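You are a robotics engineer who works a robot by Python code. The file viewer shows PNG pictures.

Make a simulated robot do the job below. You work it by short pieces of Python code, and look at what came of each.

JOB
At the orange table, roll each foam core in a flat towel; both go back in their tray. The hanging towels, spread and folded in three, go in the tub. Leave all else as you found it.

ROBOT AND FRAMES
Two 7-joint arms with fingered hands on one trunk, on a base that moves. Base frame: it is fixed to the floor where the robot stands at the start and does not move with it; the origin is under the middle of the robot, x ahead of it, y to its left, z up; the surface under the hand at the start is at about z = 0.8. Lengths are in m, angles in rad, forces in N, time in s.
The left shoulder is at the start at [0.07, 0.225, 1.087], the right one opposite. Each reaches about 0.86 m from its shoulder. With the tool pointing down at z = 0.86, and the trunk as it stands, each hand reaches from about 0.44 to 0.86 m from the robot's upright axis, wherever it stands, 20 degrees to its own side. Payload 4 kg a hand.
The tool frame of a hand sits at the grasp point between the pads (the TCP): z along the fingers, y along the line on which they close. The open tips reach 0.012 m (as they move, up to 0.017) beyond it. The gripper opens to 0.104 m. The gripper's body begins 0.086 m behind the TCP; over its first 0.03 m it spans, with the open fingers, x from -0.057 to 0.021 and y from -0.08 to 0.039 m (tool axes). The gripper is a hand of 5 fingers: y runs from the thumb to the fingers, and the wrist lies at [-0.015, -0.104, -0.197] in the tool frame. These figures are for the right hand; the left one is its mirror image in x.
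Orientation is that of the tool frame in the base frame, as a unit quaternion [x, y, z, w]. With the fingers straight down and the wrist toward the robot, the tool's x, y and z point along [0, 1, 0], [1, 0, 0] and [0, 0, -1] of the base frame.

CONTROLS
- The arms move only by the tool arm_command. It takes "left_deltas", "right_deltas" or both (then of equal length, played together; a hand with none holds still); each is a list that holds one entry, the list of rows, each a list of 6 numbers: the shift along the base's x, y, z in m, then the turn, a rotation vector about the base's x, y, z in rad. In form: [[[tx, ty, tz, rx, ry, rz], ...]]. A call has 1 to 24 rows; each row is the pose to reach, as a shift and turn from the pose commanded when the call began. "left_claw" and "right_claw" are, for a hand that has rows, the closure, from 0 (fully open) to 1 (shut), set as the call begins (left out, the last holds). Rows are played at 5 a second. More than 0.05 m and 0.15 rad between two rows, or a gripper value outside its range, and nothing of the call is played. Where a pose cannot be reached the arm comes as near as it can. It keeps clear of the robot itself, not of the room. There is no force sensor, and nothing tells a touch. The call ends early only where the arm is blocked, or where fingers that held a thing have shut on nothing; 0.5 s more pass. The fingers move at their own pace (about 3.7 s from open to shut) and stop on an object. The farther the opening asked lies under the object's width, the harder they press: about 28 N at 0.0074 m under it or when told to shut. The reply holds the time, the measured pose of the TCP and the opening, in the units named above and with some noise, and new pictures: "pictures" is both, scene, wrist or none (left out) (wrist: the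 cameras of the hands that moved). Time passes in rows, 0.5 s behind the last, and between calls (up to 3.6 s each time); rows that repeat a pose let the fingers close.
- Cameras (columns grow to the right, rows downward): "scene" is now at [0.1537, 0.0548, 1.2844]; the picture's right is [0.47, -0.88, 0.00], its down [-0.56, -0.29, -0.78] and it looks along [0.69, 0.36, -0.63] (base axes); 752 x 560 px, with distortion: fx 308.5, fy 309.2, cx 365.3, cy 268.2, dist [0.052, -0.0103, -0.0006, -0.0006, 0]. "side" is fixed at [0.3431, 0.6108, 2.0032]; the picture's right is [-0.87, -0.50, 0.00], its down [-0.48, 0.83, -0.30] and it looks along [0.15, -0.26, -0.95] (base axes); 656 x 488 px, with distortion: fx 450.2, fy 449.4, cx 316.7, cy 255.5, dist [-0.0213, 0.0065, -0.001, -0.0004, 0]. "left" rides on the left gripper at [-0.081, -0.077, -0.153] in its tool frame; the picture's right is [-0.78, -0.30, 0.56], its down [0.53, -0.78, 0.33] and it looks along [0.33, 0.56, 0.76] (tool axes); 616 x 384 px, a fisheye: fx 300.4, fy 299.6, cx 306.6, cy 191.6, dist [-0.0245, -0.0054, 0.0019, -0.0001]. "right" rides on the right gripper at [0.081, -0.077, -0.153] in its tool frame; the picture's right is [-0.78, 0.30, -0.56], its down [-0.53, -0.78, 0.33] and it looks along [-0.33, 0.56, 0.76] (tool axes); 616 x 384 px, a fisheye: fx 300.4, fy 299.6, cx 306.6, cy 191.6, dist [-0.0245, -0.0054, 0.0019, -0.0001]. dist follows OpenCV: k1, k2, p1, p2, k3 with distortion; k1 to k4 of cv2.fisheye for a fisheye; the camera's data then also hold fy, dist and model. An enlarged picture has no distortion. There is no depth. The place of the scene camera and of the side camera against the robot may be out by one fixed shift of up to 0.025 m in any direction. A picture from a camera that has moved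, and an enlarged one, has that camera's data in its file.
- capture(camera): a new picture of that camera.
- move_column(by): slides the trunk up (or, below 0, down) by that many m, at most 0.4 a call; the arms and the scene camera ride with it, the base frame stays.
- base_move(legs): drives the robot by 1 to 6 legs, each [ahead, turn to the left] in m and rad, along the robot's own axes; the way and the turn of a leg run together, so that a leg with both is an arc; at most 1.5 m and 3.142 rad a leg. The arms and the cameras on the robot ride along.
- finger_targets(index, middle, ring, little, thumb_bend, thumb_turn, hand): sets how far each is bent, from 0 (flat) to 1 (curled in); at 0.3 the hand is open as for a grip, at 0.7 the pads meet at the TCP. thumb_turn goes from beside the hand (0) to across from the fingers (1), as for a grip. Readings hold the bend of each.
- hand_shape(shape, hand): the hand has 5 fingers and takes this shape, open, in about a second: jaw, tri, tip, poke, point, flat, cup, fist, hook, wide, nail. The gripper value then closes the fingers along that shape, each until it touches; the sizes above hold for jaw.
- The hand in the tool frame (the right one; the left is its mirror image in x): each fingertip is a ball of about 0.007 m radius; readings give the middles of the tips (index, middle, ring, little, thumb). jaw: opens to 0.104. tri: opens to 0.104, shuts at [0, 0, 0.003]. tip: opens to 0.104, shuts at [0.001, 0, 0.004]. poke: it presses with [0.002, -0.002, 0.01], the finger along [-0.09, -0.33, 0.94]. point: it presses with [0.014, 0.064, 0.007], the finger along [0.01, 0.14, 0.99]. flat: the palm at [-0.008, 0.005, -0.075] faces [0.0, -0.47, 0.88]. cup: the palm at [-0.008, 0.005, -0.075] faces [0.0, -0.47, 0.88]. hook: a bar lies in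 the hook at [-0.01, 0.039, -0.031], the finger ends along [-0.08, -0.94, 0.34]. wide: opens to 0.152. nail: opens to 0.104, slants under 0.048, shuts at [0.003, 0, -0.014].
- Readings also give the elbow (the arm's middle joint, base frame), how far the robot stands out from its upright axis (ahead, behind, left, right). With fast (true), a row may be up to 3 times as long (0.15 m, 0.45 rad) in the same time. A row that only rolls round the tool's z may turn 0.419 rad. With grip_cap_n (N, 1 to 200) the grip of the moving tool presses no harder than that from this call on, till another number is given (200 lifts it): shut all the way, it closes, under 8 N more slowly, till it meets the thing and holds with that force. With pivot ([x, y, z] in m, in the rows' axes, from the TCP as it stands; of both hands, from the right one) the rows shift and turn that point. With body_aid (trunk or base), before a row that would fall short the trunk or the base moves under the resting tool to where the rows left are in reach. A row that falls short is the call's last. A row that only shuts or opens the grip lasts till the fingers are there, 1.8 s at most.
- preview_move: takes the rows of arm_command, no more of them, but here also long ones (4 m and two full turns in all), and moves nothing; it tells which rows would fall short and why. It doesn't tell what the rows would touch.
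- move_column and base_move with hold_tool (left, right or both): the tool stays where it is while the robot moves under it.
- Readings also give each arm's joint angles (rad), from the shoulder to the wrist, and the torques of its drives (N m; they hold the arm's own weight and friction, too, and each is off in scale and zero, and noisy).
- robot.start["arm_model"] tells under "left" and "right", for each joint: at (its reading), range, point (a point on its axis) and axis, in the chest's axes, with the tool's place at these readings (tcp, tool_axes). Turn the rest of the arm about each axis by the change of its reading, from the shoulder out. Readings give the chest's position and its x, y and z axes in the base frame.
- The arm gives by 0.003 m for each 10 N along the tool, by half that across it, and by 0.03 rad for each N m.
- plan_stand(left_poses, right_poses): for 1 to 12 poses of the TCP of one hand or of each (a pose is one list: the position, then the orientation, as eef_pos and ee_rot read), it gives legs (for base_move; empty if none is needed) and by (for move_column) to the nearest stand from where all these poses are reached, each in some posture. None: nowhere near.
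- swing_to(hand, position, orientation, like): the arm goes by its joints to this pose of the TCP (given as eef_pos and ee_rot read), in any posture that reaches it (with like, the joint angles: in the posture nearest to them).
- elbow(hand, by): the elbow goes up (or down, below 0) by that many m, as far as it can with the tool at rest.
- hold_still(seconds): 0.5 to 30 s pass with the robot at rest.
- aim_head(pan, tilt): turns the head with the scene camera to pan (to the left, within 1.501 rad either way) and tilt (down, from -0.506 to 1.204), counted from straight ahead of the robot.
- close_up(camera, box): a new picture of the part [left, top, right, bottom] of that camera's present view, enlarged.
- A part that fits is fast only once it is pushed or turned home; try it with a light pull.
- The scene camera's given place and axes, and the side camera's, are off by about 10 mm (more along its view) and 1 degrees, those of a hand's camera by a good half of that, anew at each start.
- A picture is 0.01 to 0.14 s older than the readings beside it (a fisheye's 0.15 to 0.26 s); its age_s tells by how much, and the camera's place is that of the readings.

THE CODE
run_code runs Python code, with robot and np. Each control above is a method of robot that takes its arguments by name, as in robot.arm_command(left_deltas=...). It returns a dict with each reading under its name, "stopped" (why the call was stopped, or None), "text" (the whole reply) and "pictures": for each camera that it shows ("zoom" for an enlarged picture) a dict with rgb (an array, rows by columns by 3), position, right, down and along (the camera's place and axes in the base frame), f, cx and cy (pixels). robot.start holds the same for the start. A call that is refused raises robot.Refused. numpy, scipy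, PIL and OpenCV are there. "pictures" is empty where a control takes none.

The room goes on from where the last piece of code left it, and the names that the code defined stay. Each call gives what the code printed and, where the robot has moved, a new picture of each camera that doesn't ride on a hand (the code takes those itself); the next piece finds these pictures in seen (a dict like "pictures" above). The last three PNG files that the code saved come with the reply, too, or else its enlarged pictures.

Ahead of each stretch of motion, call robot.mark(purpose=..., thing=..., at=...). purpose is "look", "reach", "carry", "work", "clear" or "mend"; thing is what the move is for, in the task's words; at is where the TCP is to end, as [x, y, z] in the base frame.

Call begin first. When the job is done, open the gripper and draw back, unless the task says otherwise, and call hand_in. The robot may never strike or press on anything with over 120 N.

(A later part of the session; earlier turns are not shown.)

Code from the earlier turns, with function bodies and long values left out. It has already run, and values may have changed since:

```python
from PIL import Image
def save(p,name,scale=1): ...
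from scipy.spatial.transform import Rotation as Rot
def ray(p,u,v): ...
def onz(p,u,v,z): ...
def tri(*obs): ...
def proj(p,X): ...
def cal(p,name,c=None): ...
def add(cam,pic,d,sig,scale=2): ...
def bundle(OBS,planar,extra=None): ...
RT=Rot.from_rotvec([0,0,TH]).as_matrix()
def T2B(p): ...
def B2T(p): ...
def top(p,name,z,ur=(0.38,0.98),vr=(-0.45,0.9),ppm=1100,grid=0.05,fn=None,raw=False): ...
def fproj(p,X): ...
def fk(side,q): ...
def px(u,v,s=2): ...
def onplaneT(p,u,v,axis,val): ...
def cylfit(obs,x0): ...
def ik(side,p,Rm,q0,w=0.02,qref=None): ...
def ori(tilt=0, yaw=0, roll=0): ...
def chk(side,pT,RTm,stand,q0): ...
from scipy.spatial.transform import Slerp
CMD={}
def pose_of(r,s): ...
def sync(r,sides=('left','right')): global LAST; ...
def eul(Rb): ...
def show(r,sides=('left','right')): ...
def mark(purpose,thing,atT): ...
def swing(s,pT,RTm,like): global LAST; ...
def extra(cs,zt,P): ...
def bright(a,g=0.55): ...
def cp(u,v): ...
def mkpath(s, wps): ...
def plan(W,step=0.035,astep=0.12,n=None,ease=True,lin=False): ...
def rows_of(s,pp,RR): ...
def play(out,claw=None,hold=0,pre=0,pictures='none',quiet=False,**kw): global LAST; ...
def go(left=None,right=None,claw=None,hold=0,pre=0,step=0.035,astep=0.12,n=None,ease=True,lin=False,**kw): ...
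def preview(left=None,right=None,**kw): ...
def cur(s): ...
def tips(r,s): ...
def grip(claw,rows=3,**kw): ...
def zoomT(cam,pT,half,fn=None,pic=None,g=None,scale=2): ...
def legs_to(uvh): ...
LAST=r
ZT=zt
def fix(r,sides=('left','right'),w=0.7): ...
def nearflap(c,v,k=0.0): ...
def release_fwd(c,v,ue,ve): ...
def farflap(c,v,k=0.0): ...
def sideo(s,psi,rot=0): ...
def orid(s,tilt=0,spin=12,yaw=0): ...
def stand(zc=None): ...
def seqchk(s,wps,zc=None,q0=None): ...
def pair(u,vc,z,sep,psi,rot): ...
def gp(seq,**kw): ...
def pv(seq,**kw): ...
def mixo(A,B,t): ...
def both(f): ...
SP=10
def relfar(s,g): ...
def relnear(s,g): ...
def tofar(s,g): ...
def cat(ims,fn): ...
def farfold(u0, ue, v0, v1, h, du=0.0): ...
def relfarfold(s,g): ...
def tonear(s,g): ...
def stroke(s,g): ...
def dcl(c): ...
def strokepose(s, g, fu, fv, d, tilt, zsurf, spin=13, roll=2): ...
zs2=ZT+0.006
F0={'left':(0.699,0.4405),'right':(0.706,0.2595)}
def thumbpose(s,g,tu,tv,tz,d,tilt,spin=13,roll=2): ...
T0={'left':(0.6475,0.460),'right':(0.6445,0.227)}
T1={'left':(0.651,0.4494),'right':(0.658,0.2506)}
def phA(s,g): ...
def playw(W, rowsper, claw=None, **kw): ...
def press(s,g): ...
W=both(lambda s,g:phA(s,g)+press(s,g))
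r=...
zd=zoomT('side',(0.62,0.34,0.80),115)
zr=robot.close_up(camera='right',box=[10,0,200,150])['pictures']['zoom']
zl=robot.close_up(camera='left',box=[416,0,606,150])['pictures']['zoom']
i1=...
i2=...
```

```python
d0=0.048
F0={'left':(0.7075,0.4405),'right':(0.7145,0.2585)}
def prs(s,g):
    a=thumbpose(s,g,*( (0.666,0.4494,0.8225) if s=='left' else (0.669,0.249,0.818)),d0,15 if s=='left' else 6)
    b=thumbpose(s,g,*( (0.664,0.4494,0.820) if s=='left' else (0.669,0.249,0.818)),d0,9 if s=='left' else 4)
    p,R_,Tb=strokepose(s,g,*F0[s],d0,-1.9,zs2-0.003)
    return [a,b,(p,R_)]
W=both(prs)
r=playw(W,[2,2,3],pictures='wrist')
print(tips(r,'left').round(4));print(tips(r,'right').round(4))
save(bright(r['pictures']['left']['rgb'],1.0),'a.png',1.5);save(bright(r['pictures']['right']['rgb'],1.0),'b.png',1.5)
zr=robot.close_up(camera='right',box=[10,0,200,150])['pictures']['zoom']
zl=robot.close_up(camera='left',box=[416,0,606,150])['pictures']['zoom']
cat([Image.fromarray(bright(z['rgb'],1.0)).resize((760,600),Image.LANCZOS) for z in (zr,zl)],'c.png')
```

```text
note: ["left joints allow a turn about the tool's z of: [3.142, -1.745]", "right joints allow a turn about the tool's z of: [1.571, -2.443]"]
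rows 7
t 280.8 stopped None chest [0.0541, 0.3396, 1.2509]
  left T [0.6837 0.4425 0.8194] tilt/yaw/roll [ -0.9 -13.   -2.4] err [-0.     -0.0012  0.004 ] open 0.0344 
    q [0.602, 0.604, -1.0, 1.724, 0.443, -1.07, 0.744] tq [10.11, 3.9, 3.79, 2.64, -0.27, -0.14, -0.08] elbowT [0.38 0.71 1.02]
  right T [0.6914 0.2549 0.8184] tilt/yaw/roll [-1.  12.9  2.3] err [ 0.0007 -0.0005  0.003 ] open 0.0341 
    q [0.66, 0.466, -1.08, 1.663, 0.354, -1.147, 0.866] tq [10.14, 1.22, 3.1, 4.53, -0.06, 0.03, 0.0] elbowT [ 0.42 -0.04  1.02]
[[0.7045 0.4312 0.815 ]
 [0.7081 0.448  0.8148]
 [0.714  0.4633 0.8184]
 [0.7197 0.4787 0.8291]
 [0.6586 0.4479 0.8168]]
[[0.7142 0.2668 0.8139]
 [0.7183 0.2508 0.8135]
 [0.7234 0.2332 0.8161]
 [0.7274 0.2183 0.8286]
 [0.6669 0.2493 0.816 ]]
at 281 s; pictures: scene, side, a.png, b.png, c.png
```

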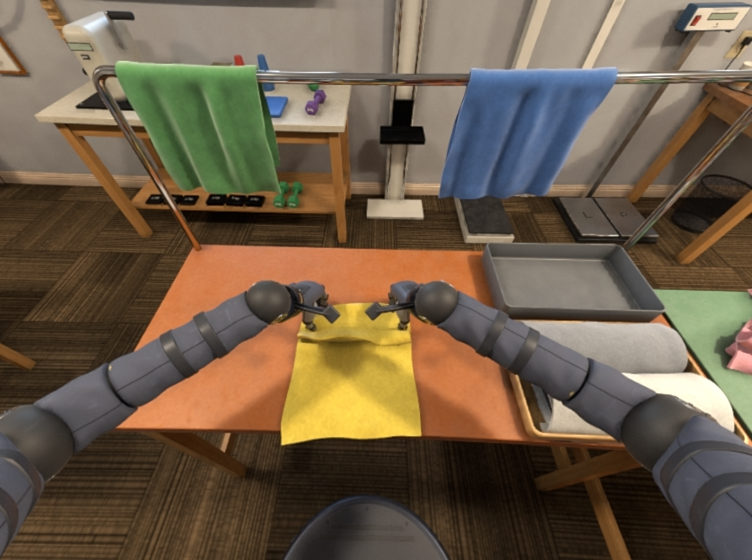

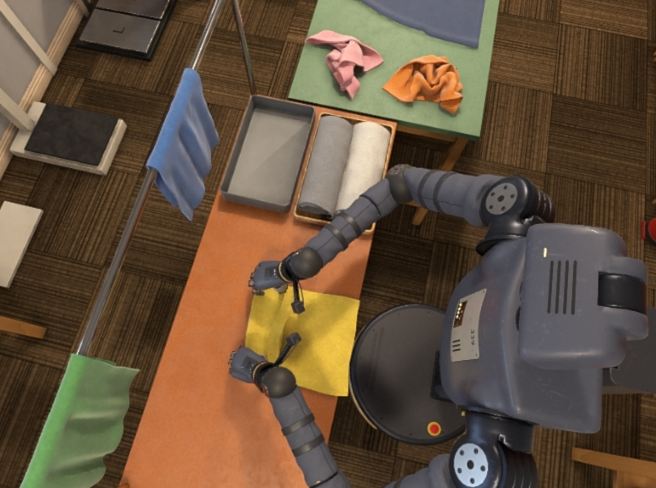

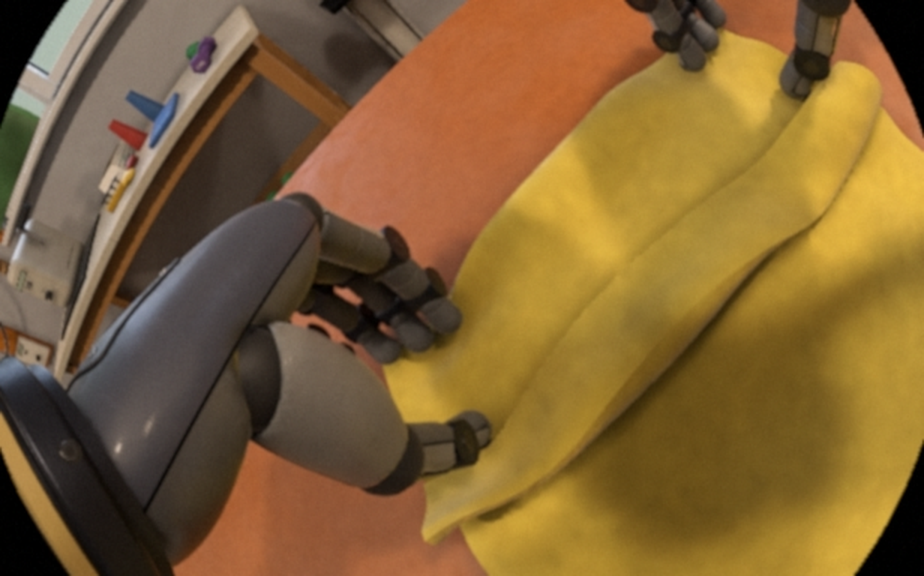

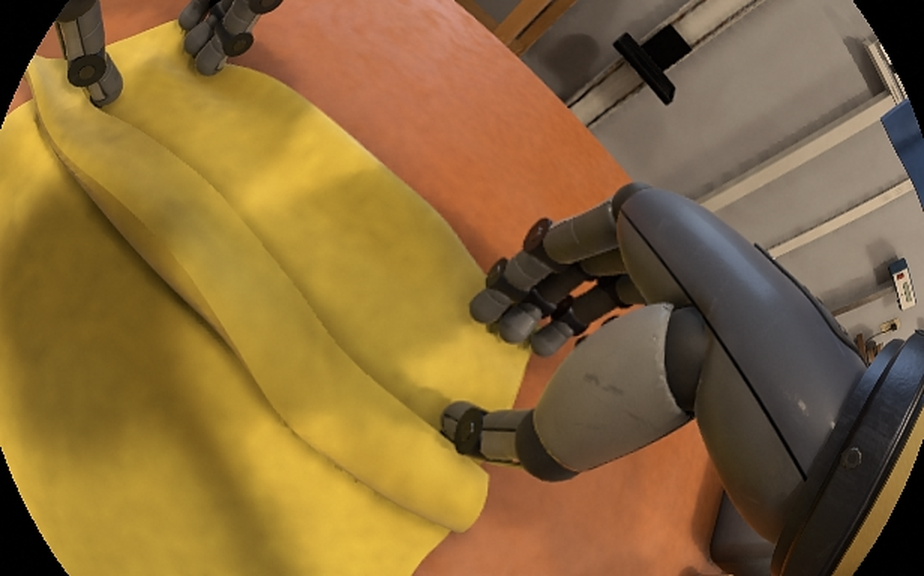

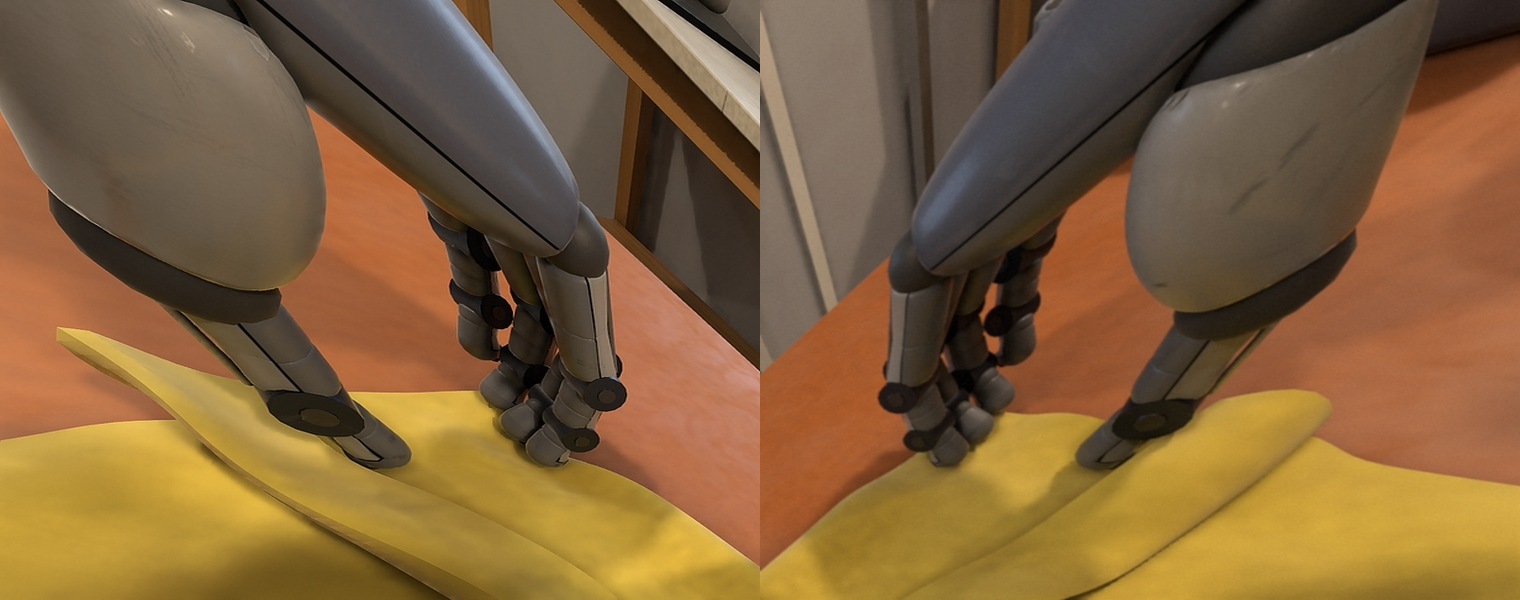

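```python
FU={'left':0.05,'right':0.036}
def strk(s,g):
    w=[]
    for k,t in [(0.07,-3.6),(0.33,-3.6),(0.66,-4.2),(1,-5.2)]:
        p,R_,Tb=strokepose(s,g,F0[s][0]+FU[s]*k,F0[s][1],0.05+0.069*k,t,zs2-0.0025);w.append((p,R_))
    return w
W=both(strk)
mark('mend','yellow towel, stroke the hem open',W['right'][-1][0])
r=playw(W,[1,3,4,4],claw={'left':0.0,'right':0.0},pictures='wrist')
print(tips(r,'left').round(4));print(tips(r,'right').round(4))
save(bright(r['pictures']['left']['rgb'],1.1),'a.png',1.5);save(bright(r['pictures']['right']['rgb'],1.1),'b.png',1.5)
zoomT('scene',(0.65,0.345,0.80),90,'c.png',scale=1.5,g=1.3)
```

```text
note: ["left joints allow a turn about the tool's z of: [2.094, -1.571]", "right joints allow a turn about the tool's z of: [1.571, -2.269]"]
rows 12
t 283.7 stopped None chest [0.0545, 0.3398, 1.2508]
  left T [0.6997 0.4508 0.822 ] tilt/yaw/roll [ -4.  -13.4  -3.1] err [ 0.0002 -0.0009  0.0018] open 0.1008 
    q [0.658, 0.588, -0.991, 1.642, 0.557, -1.082, 0.661] tq [12.05, 3.84, 4.98, 2.82, -0.25, 0.17, -0.07] elbowT [0.39 0.71 1.03]
  right T [0.6922 0.2478 0.8218] tilt/yaw/roll [-4.1 12.9  3.2] err [-0.0004  0.0006  0.0016] open 0.0961 
    q [0.684, 0.476, -1.063, 1.646, 0.447, -1.168, 0.82] tq [11.1, 2.35, 4.04, 4.0, -0.12, -0.1, -0.07] elbowT [ 0.42 -0.04  1.02]
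[[0.751  0.4321 0.8147]
 [0.757  0.4486 0.8125]
 [0.7642 0.4625 0.8157]
 [0.7646 0.4805 0.8332]
 [0.642  0.4647 0.8237]]
[[0.7477 0.2666 0.8153]
 [0.7499 0.2506 0.8127]
 [0.7565 0.2343 0.8157]
 [0.7594 0.2182 0.8344]
 [0.6341 0.2343 0.8238]]
at 286 s; pictures: scene, side, a.png, b.png, c.png
```

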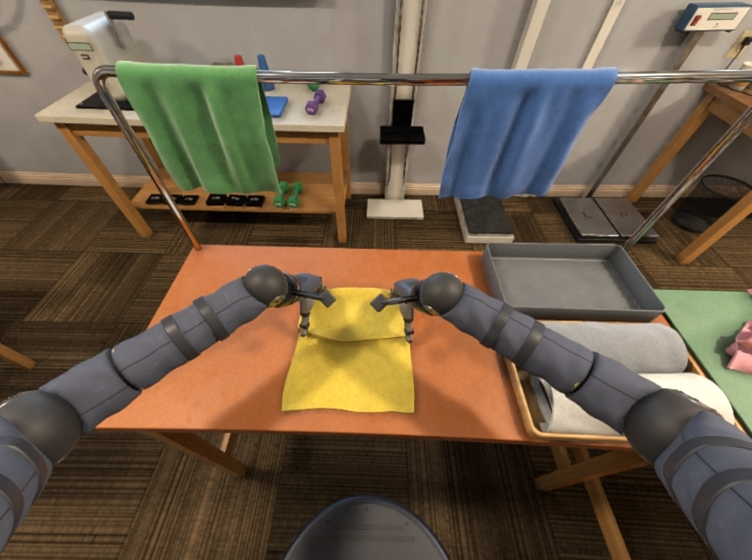

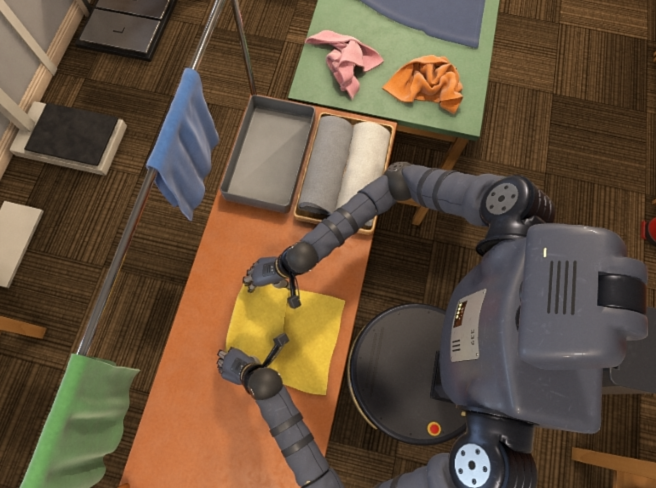

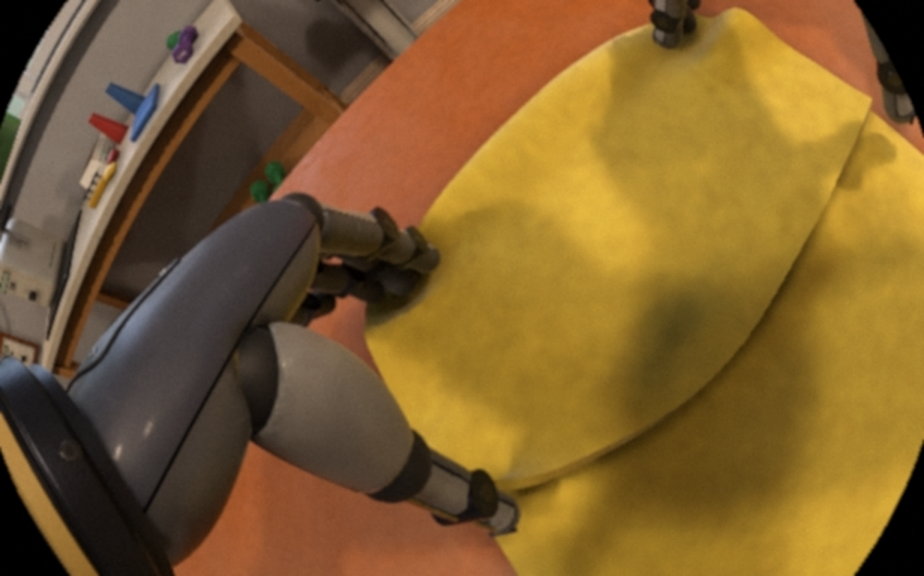

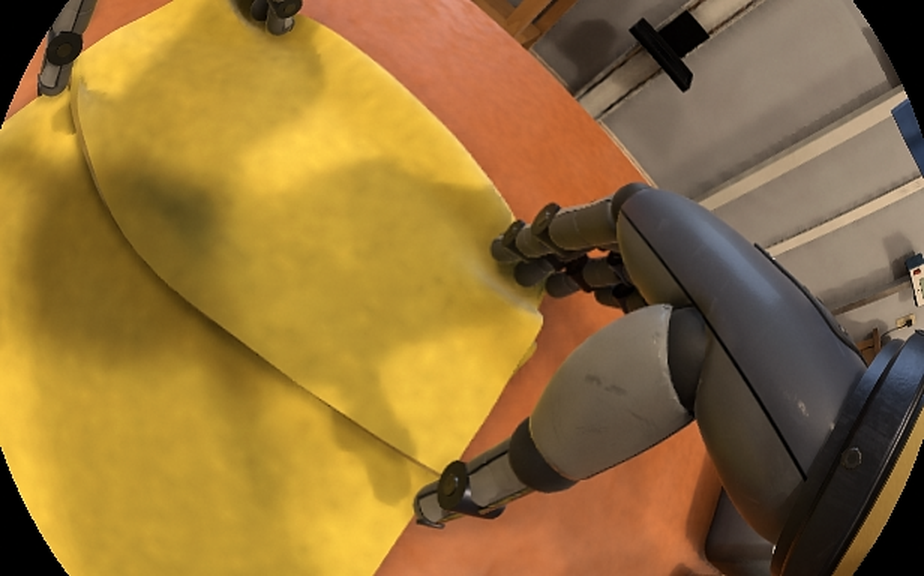

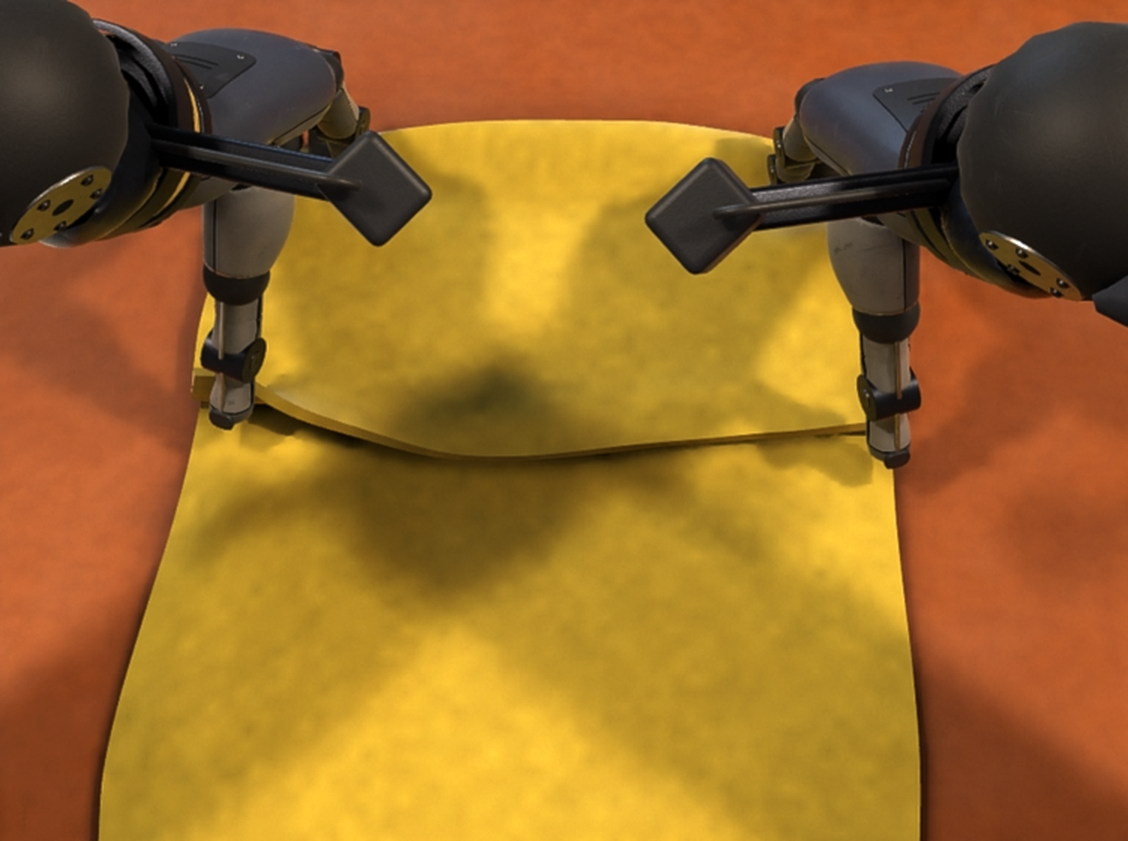

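```python
zd=zoomT('side',(0.62,0.34,0.80),115)
top(zd,'side',ZT+0.006,ur=(0.44,0.82),vr=(0.14,0.56),ppm=2200,grid=0.02,fn='t.png')
zr=robot.close_up(camera='right',box=[10,0,140,110])['pictures']['zoom']
zl=zoomT('left',(0.655,0.46,0.81),50)
cat([Image.fromarray(bright(z['rgb'],1.0)).resize((750,650),Image.LANCZOS) for z in (zr,zl)],'a.png')
zoomT('scene',(0.655,0.45,0.81),25,'b.png',scale=1.3)
```

```text
at 292 s; pictures: t.png, a.png, b.png
```

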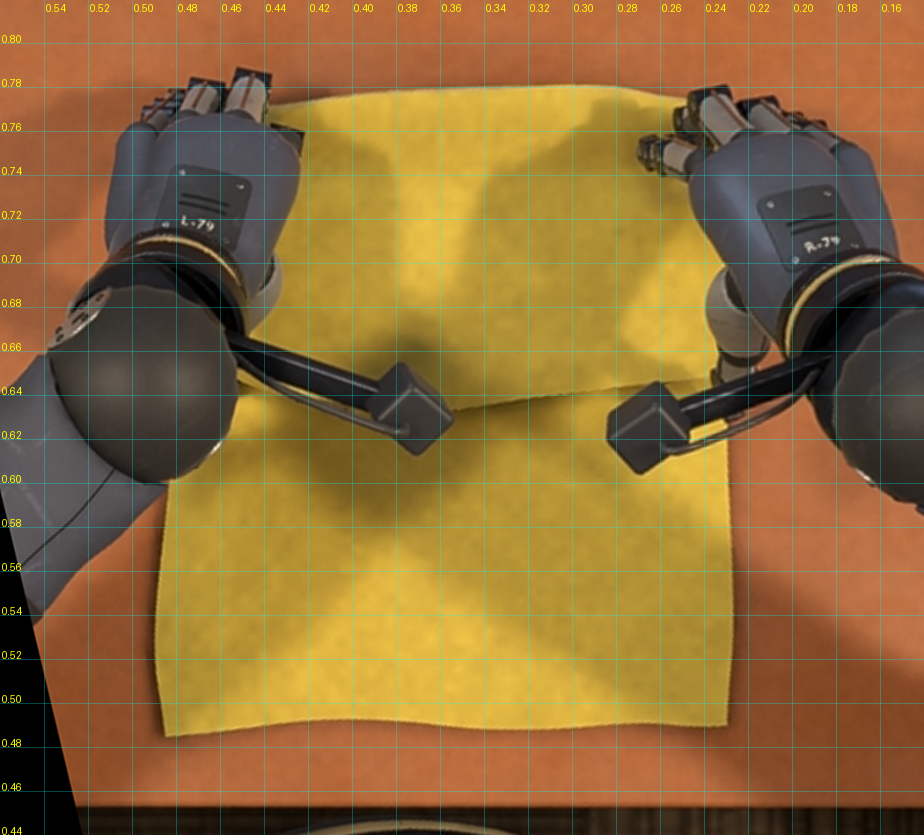

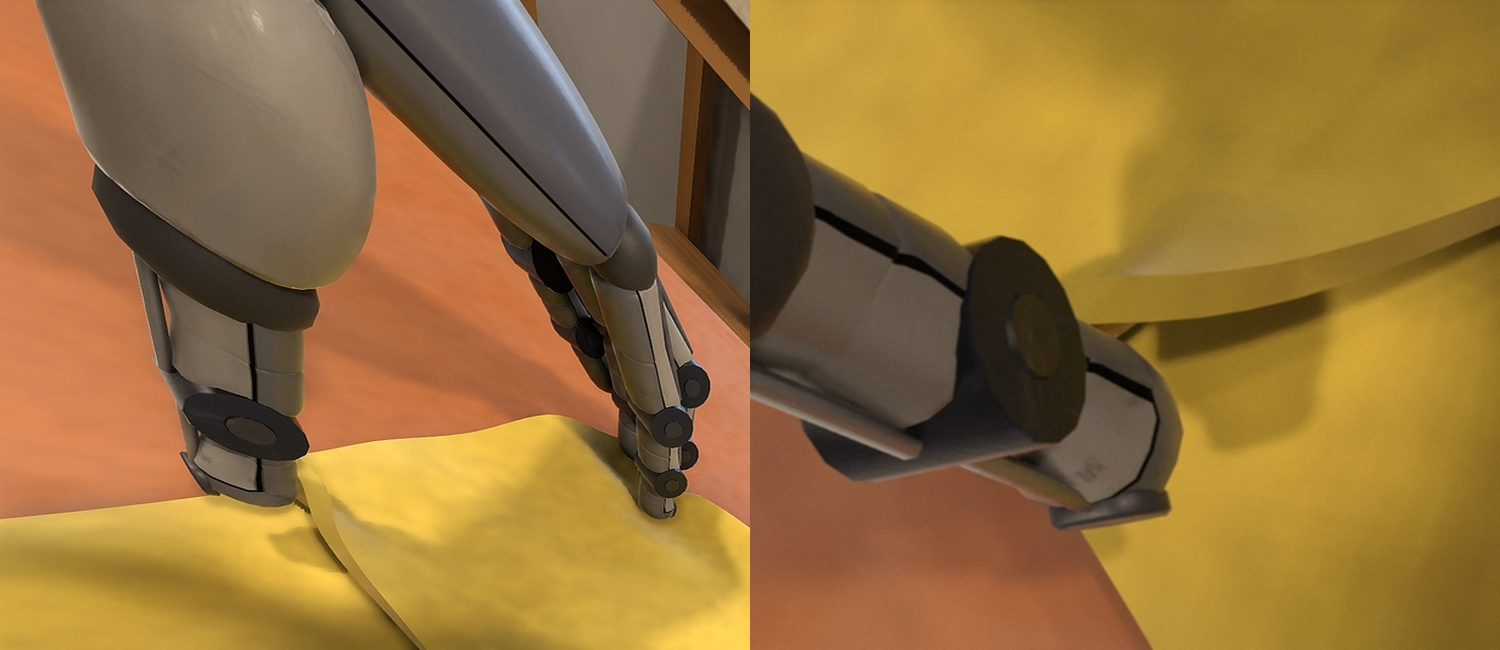

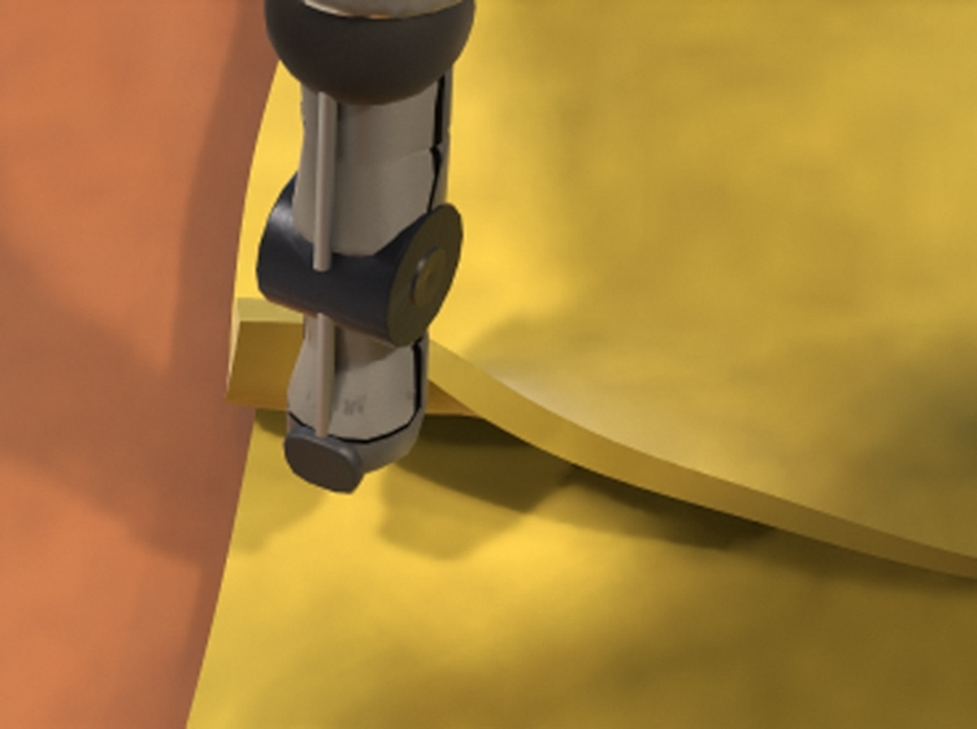

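```python
def up(s,g):
    p,R_=cur(s);return [(p+[-0.002,0,0.014],R_),(p+[-0.03,0,0.032],orid(s,-2,12))]
W=both(up)
mark('clear','yellow towel, far flap',W['right'][-1][0])
r=go(**W,n=4,ease=False,pictures='wrist')
zoomT('scene',(0.65,0.355,0.80),90,'c.png',scale=1.5,g=1.3)
save(bright(r['pictures']['left']['rgb'],1.1),'a.png',1.5);save(bright(r['pictures']['right']['rgb'],1.1),'b.png',1.5)
```

```text
note: ["left joints allow a turn about the tool's z of: [3.491, -1.222]", "right joints allow a turn about the tool's z of: [1.222, -3.665]"]
rows 4
t 294.2 stopped None chest [0.0558, 0.3402, 1.251]
  left T [0.6698 0.4518 0.8522] tilt/yaw/roll [ -1.8 -12.2  -0.3] err [ 0.0002  0.     -0.    ] open 0.1026 
    q [0.634, 0.654, -1.002, 1.854, 0.456, -1.201, 0.785] tq [12.9, 2.59, 5.69, 4.35, -0.38, 0.62, -0.05] elbowT [0.38 0.73 1.04]
  right T [0.663  0.2468 0.8521] tilt/yaw/roll [-1.9 12.   0.5] err [ 0.0004 -0.0004 -0.0001] open 0.0967 
    q [0.66, 0.515, -1.07, 1.841, 0.351, -1.312, 0.906] tq [12.6, 1.22, 4.51, 4.87, -0.44, 0.28, -0.07] elbowT [ 0.41 -0.06  1.02]
at 296 s; pictures: scene, side, c.png, a.png, b.png
```

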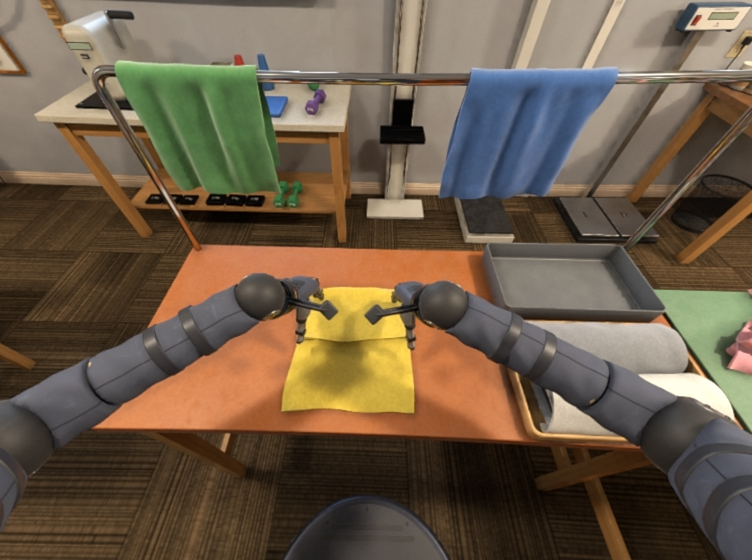

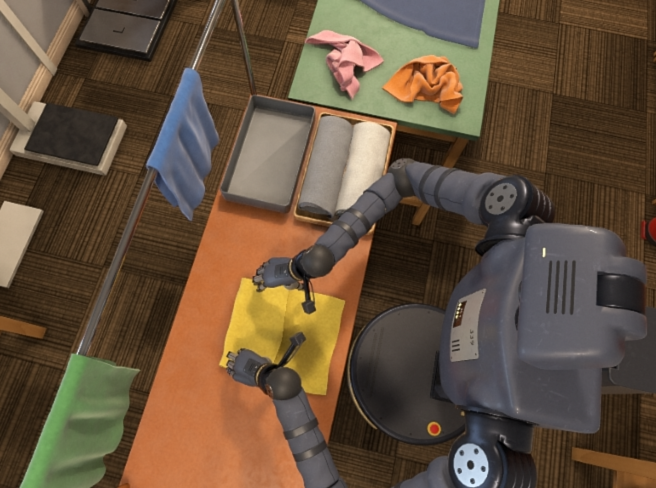

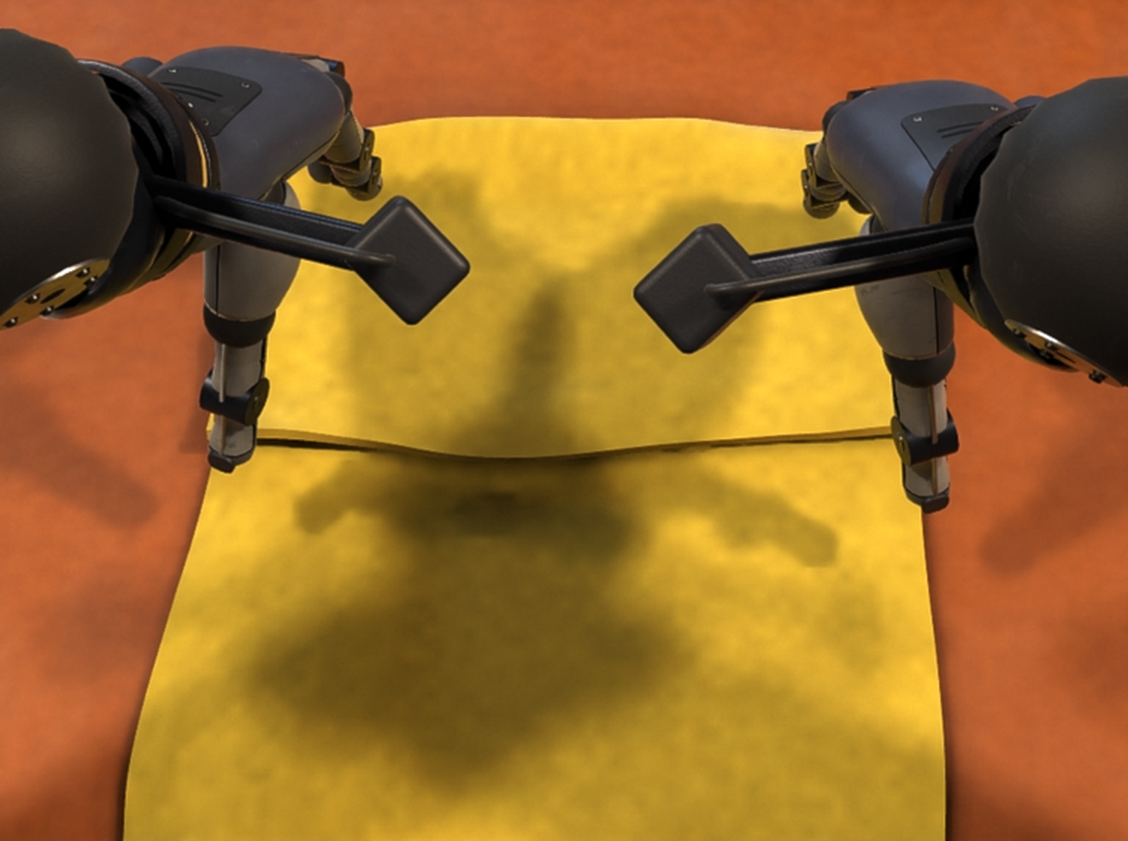

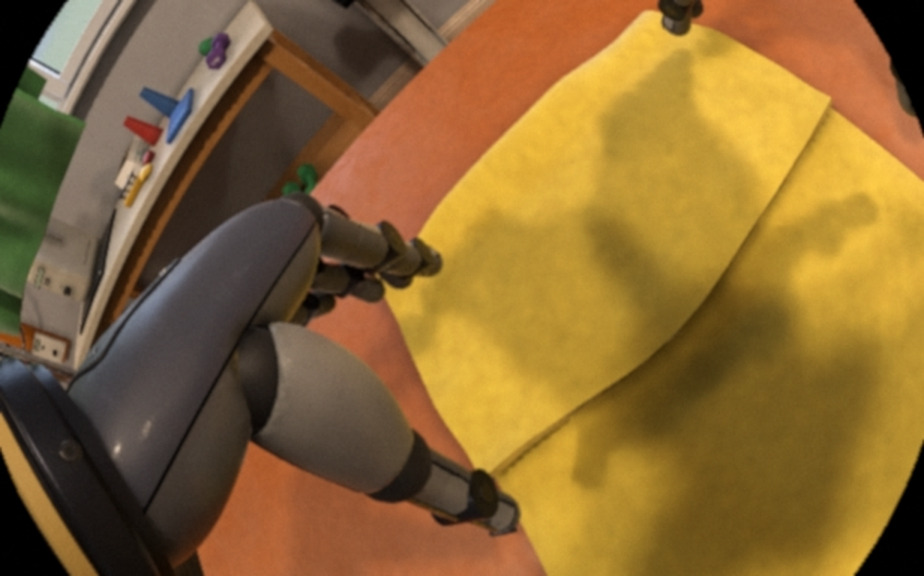

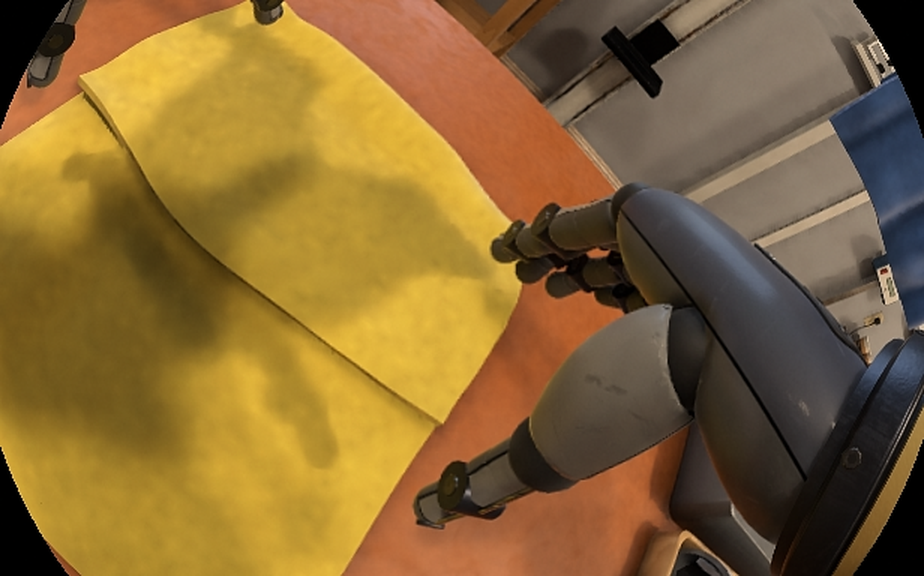

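```python
vn=0.3575;hs=0.104;un={'left':0.5185,'right':0.5215}
W=both(lambda s,g:[((0.57,vn+g*hs,0.858),orid(s,0,SP)),((un[s]+0.006,vn+g*hs,0.845),orid(s,0,SP)),((un[s],vn+g*hs,0.830),orid(s,0,SP))])
mark('reach','yellow towel, near edge',(un['right'],vn-hs,0.8125))
r=go(**W,claw={'left':0.645,'right':0.645},n=11,pictures='wrist')
zd=zoomT('side',(0.62,0.34,0.80),115)
top(zd,'side',ZT+0.006,ur=(0.44,0.82),vr=(0.14,0.56),ppm=2200,grid=0.02,fn='t.png')
i1=top(r['pictures']['left'],'left',ZT+0.0035,ur=(0.45,0.60),vr=(0.34,0.52),ppm=4000,grid=0.01)
i2=top(r['pictures']['right'],'right',ZT+0.0035,ur=(0.45,0.60),vr=(0.19,0.37),ppm=4000,grid=0.01)
cat([i1,i2],'w.png')
print(tips(r,'left').round(4));print(tips(r,'right').round(4))
```

```text
note: ["left joints allow a turn about the tool's z of: [4.712, -1.396]", "right joints allow a turn about the tool's z of: [1.222, -4.712]"]
rows 11
t 299.2 stopped None chest [0.0552, 0.3402, 1.2509]
  left T [0.5189 0.4619 0.8298] tilt/yaw/roll [ -0.  -10.1   0. ] err [ 0.0004  0.0004 -0.0002] open 0.0378 
    q [0.298, 0.853, -1.07, 2.271, 0.091, -1.26, 1.072] tq [6.68, 4.95, 3.85, 5.41, -0.6, 0.42, -0.01] elbowT [0.29 0.78 1.03]
  right T [0.5213 0.2533 0.8299] tilt/yaw/roll [-0.1  9.9  0.2] err [-0.0002 -0.0002 -0.0001] open 0.0357 
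    q [0.41, 0.595, -1.223, 2.196, 0.0, -1.471, 1.162] tq [7.1, 1.64, 3.0, 5.25, -0.68, 0.22, 0.02] elbowT [ 0.34 -0.08  0.99]
[[0.5423 0.4515 0.8259]
 [0.5457 0.4681 0.8261]
 [0.5505 0.4841 0.8303]
 [0.555  0.498  0.8421]
 [0.4926 0.4669 0.8263]]
[[0.5449 0.263  0.826 ]
 [0.5486 0.2474 0.8261]
 [0.5513 0.2302 0.8283]
 [0.556  0.2155 0.8422]
 [0.4954 0.2485 0.827 ]]
at 299 s; pictures: scene, side, t.png, w.png
```

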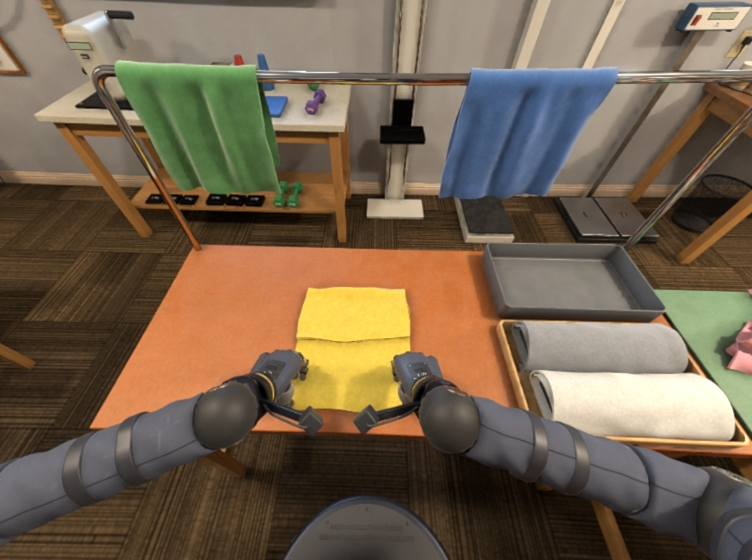

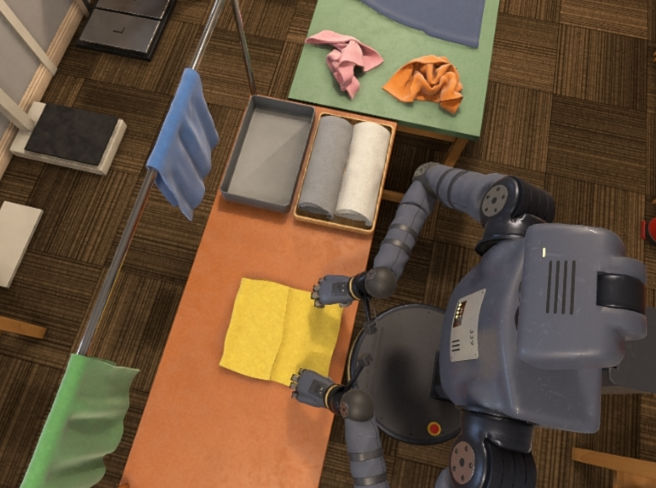

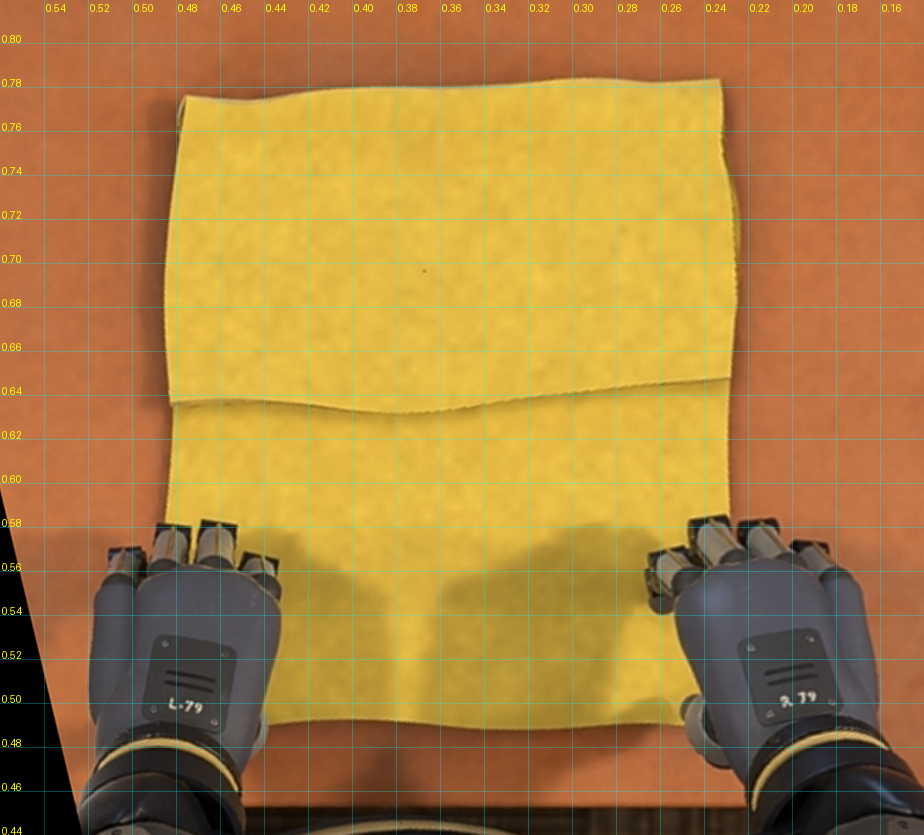

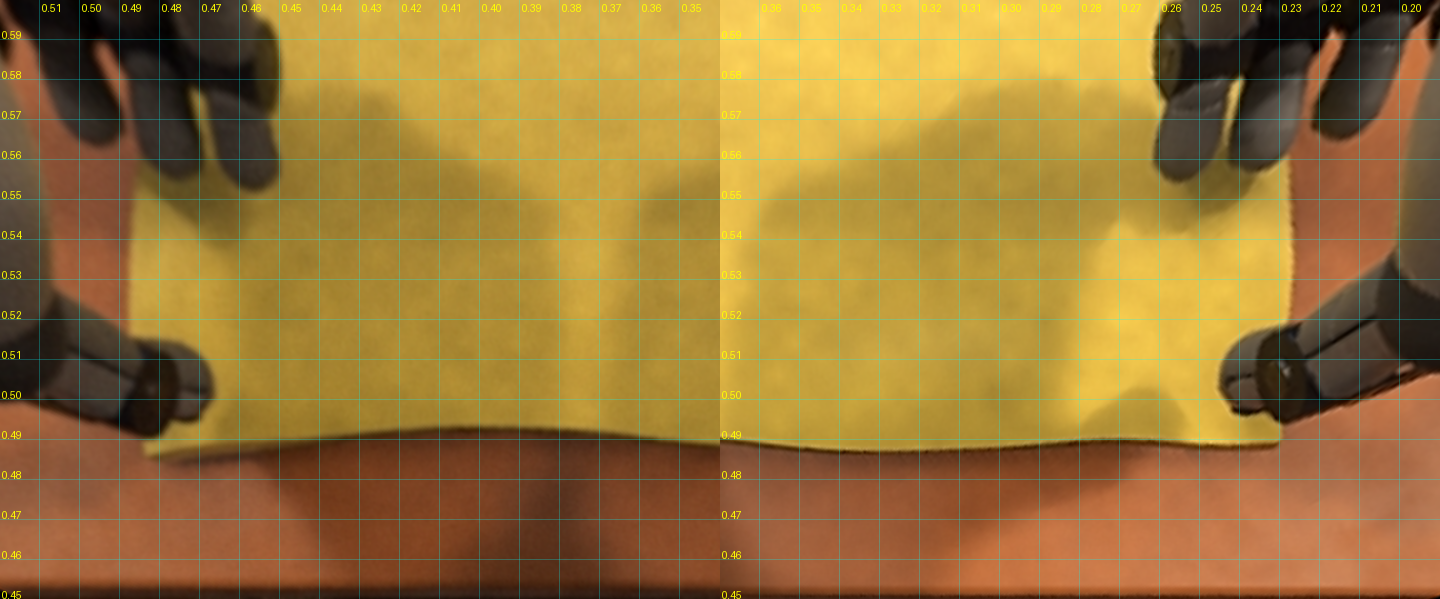

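```python
fix(LAST)
un={'left':0.5170,'right':0.5195}
r=go(**both(lambda s,g:[((un[s],vn+g*hs,ZT+0.0125),orid(s,0,SP))]),n=2,ease=False)
r=go(**both(lambda s,g:[((un[s]+0.015,vn+g*(hs-0.001),ZT+0.012),orid(s,0,SP))]),claw={'left':1,'right':1},n=7,hold=1,ease=False,lin=True,pictures='wrist',grip_cap_n=12)
save(r['pictures']['left'],'a.png',1.5);save(r['pictures']['right'],'b.png',1.5)
def nearfold(u0,ue,v0,v1,h,zend=0.829):
    def f(s,g):
        d=ue[s]-u0[s]
        P=[(u0[s]+0.10*d,0.862,0,0.1),(u0[s]+0.42*d,0.898,-4,0.45),(u0[s]+0.81*d,0.880,-4,0.85),(ue[s]-0.003,0.846,-1,1),(ue[s],zend,0,1)]
        return [((u,v0+(v1-v0)*k+g*h,z),orid(s,t,SP)) for u,z,t,k in P]
    return both(f)
W=nearfold({s:un[s]+0.015 for s in un},{'left':0.712,'right':0.719},vn,0.3565,hs-0.001)
r=preview(**W)
```

```text
note: ["left joints allow a turn about the tool's z of: [4.712, -1.571]", "right joints allow a turn about the tool's z of: [1.222, -4.712]"]
rows 2
t 300.1 stopped None chest [0.0548, 0.34, 1.251]
  left T [0.517  0.4607 0.8145] tilt/yaw/roll [  0.2 -10.2  -0. ] err [-0.     -0.0008  0.0016] open 0.0378 
    q [0.274, 0.841, -1.08, 2.234, 0.052, -1.222, 1.08] tq [4.93, 4.32, 2.7, 4.95, -0.19, 0.27, 0.03] elbowT [0.28 0.77 1.03]
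  right T [0.5202 0.2534 0.8149] tilt/yaw/roll [ 0.1 10.   0.2] err [ 0.0007 -0.0001  0.002 ] open 0.0357 
    q [0.387, 0.593, -1.234, 2.159, -0.031, -1.429, 1.171] tq [5.24, 2.27, 1.65, 5.25, -0.23, 0.11, 0.05] elbowT [ 0.34 -0.08  0.99]
note: ["left joints allow a turn about the tool's z of: [4.538, -1.571]", "right joints allow a turn about the tool's z of: [1.222, -4.538]"]
rows 8
t 302.2 stopped None chest [0.0543, 0.3396, 1.2509]
  left T [0.5318 0.4588 0.8152] tilt/yaw/roll [  0.3 -10.3  -0.2] err [-0.0002 -0.0017  0.0028] open 0.0 
    q [0.304, 0.822, -1.068, 2.199, 0.089, -1.211, 1.056] tq [5.33, 5.34, 2.8, 3.26, -0.21, -0.33, -0.11] elbowT [0.29 0.77 1.03]
  right T [0.5342 0.2554 0.8152] tilt/yaw/roll [ 0.  10.1  0.4] err [-0.0003  0.0009  0.0028] open 0.0 
    q [0.412, 0.579, -1.215, 2.124, 0.005, -1.412, 1.152] tq [6.87, 3.01, 2.7, 3.78, -0.43, -0.18, -0.08] elbowT [ 0.35 -0.08  0.99]
every row is in reach
left fingertips at the last pose, as now bent (base frame): [[0.561, 0.634, 0.824], [0.558, 0.65, 0.825], [0.553, 0.666, 0.829], [0.554, 0.682, 0.842], [0.543, 0.638, 0.825]]
right fingertips at the last pose, as now bent (base frame): [[0.621, 0.452, 0.824], [0.63, 0.436, 0.824], [0.633, 0.418, 0.829], [0.64, 0.406, 0.841], [0.61, 0.438, 0.825]]
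at 302 s; pictures: scene, side, a.png, b.png
```

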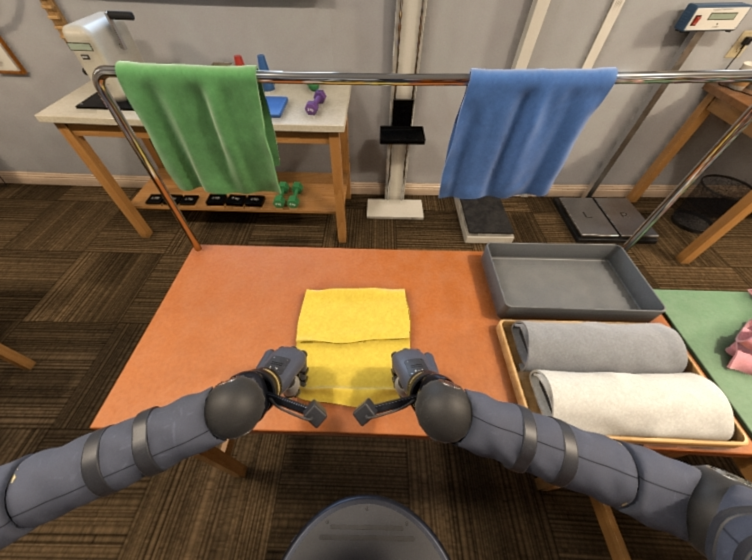

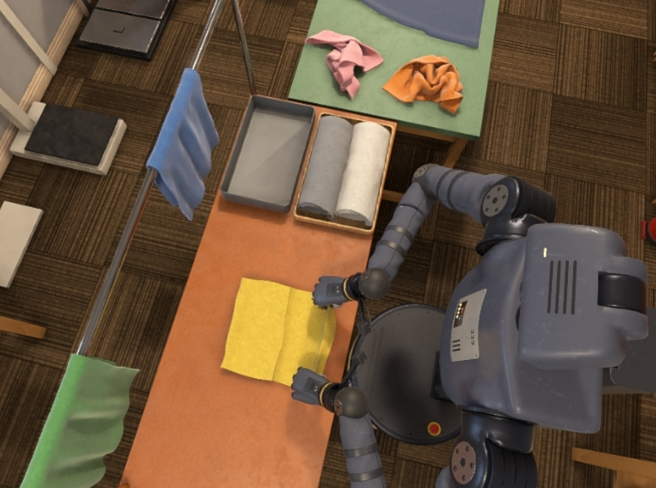

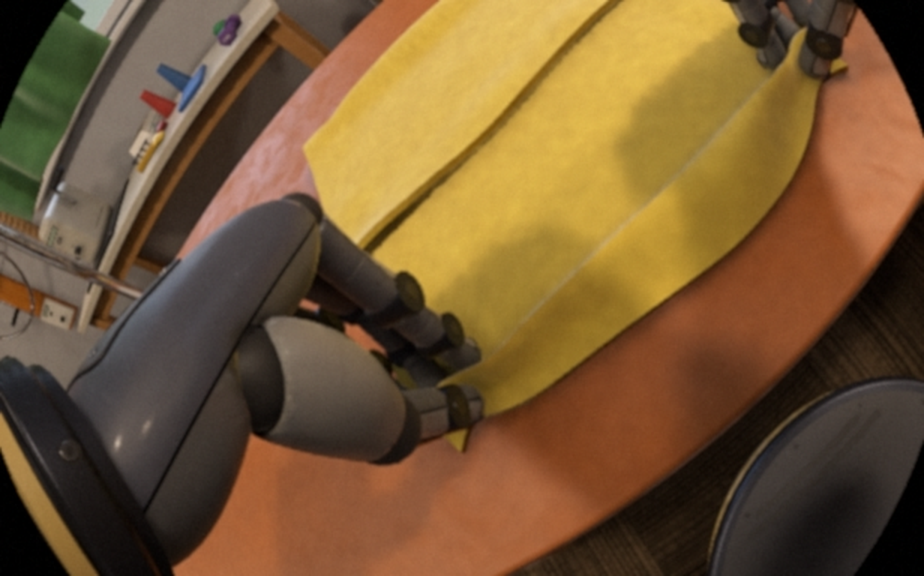

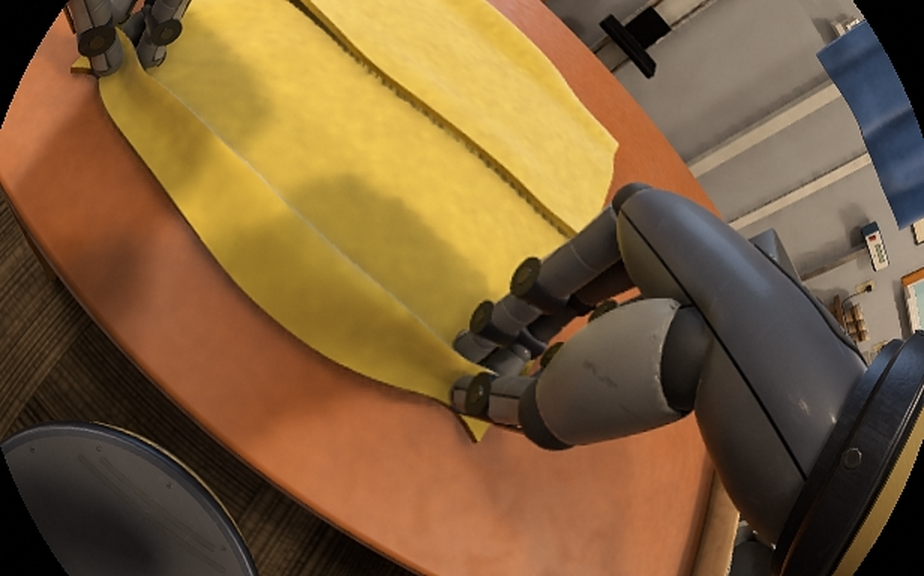

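```python
mark('work','yellow towel, fold the near third over',W['right'][-1][0])
r=go(**W,step=0.024,astep=0.09,pictures='wrist')
zd=zoomT('side',(0.68,0.35,0.80),100)
top(zd,'side',ZT+0.008,ur=(0.54,0.84),vr=(0.16,0.54),ppm=2400,grid=0.02,fn='t.png')
save(r['pictures']['left'],'a.png',1.5);save(r['pictures']['right'],'b.png',1.5)
```

```text
note: ["left joints allow a turn about the tool's z of: [2.443, -1.92]", "right joints allow a turn about the tool's z of: [2.094, -2.269]"]
rows 13
t 305.3 stopped None chest [0.0553, 0.3404, 1.2511]
  left T [0.7126 0.4583 0.8291] tilt/yaw/roll [ -0.  -10.   -0.2] err [ 0.0006 -0.0012  0.0001] open 0.0 
    q [0.651, 0.586, -0.993, 1.667, 0.422, -1.094, 0.75] tq [12.34, 3.88, 5.26, 4.21, -0.61, 0.16, -0.05] elbowT [0.39 0.71 1.03]
  right T [0.7198 0.2537 0.8298] tilt/yaw/roll [-0.2  9.8  0.1] err [0.0008 0.0002 0.0008] open 0.0 
    q [0.696, 0.412, -1.051, 1.595, 0.319, -1.194, 0.86] tq [12.47, 2.19, 4.1, 4.11, -0.74, -0.02, -0.05] elbowT [ 0.43 -0.02  1.02]
at 305 s; pictures: scene, side, t.png, a.png, b.png
```

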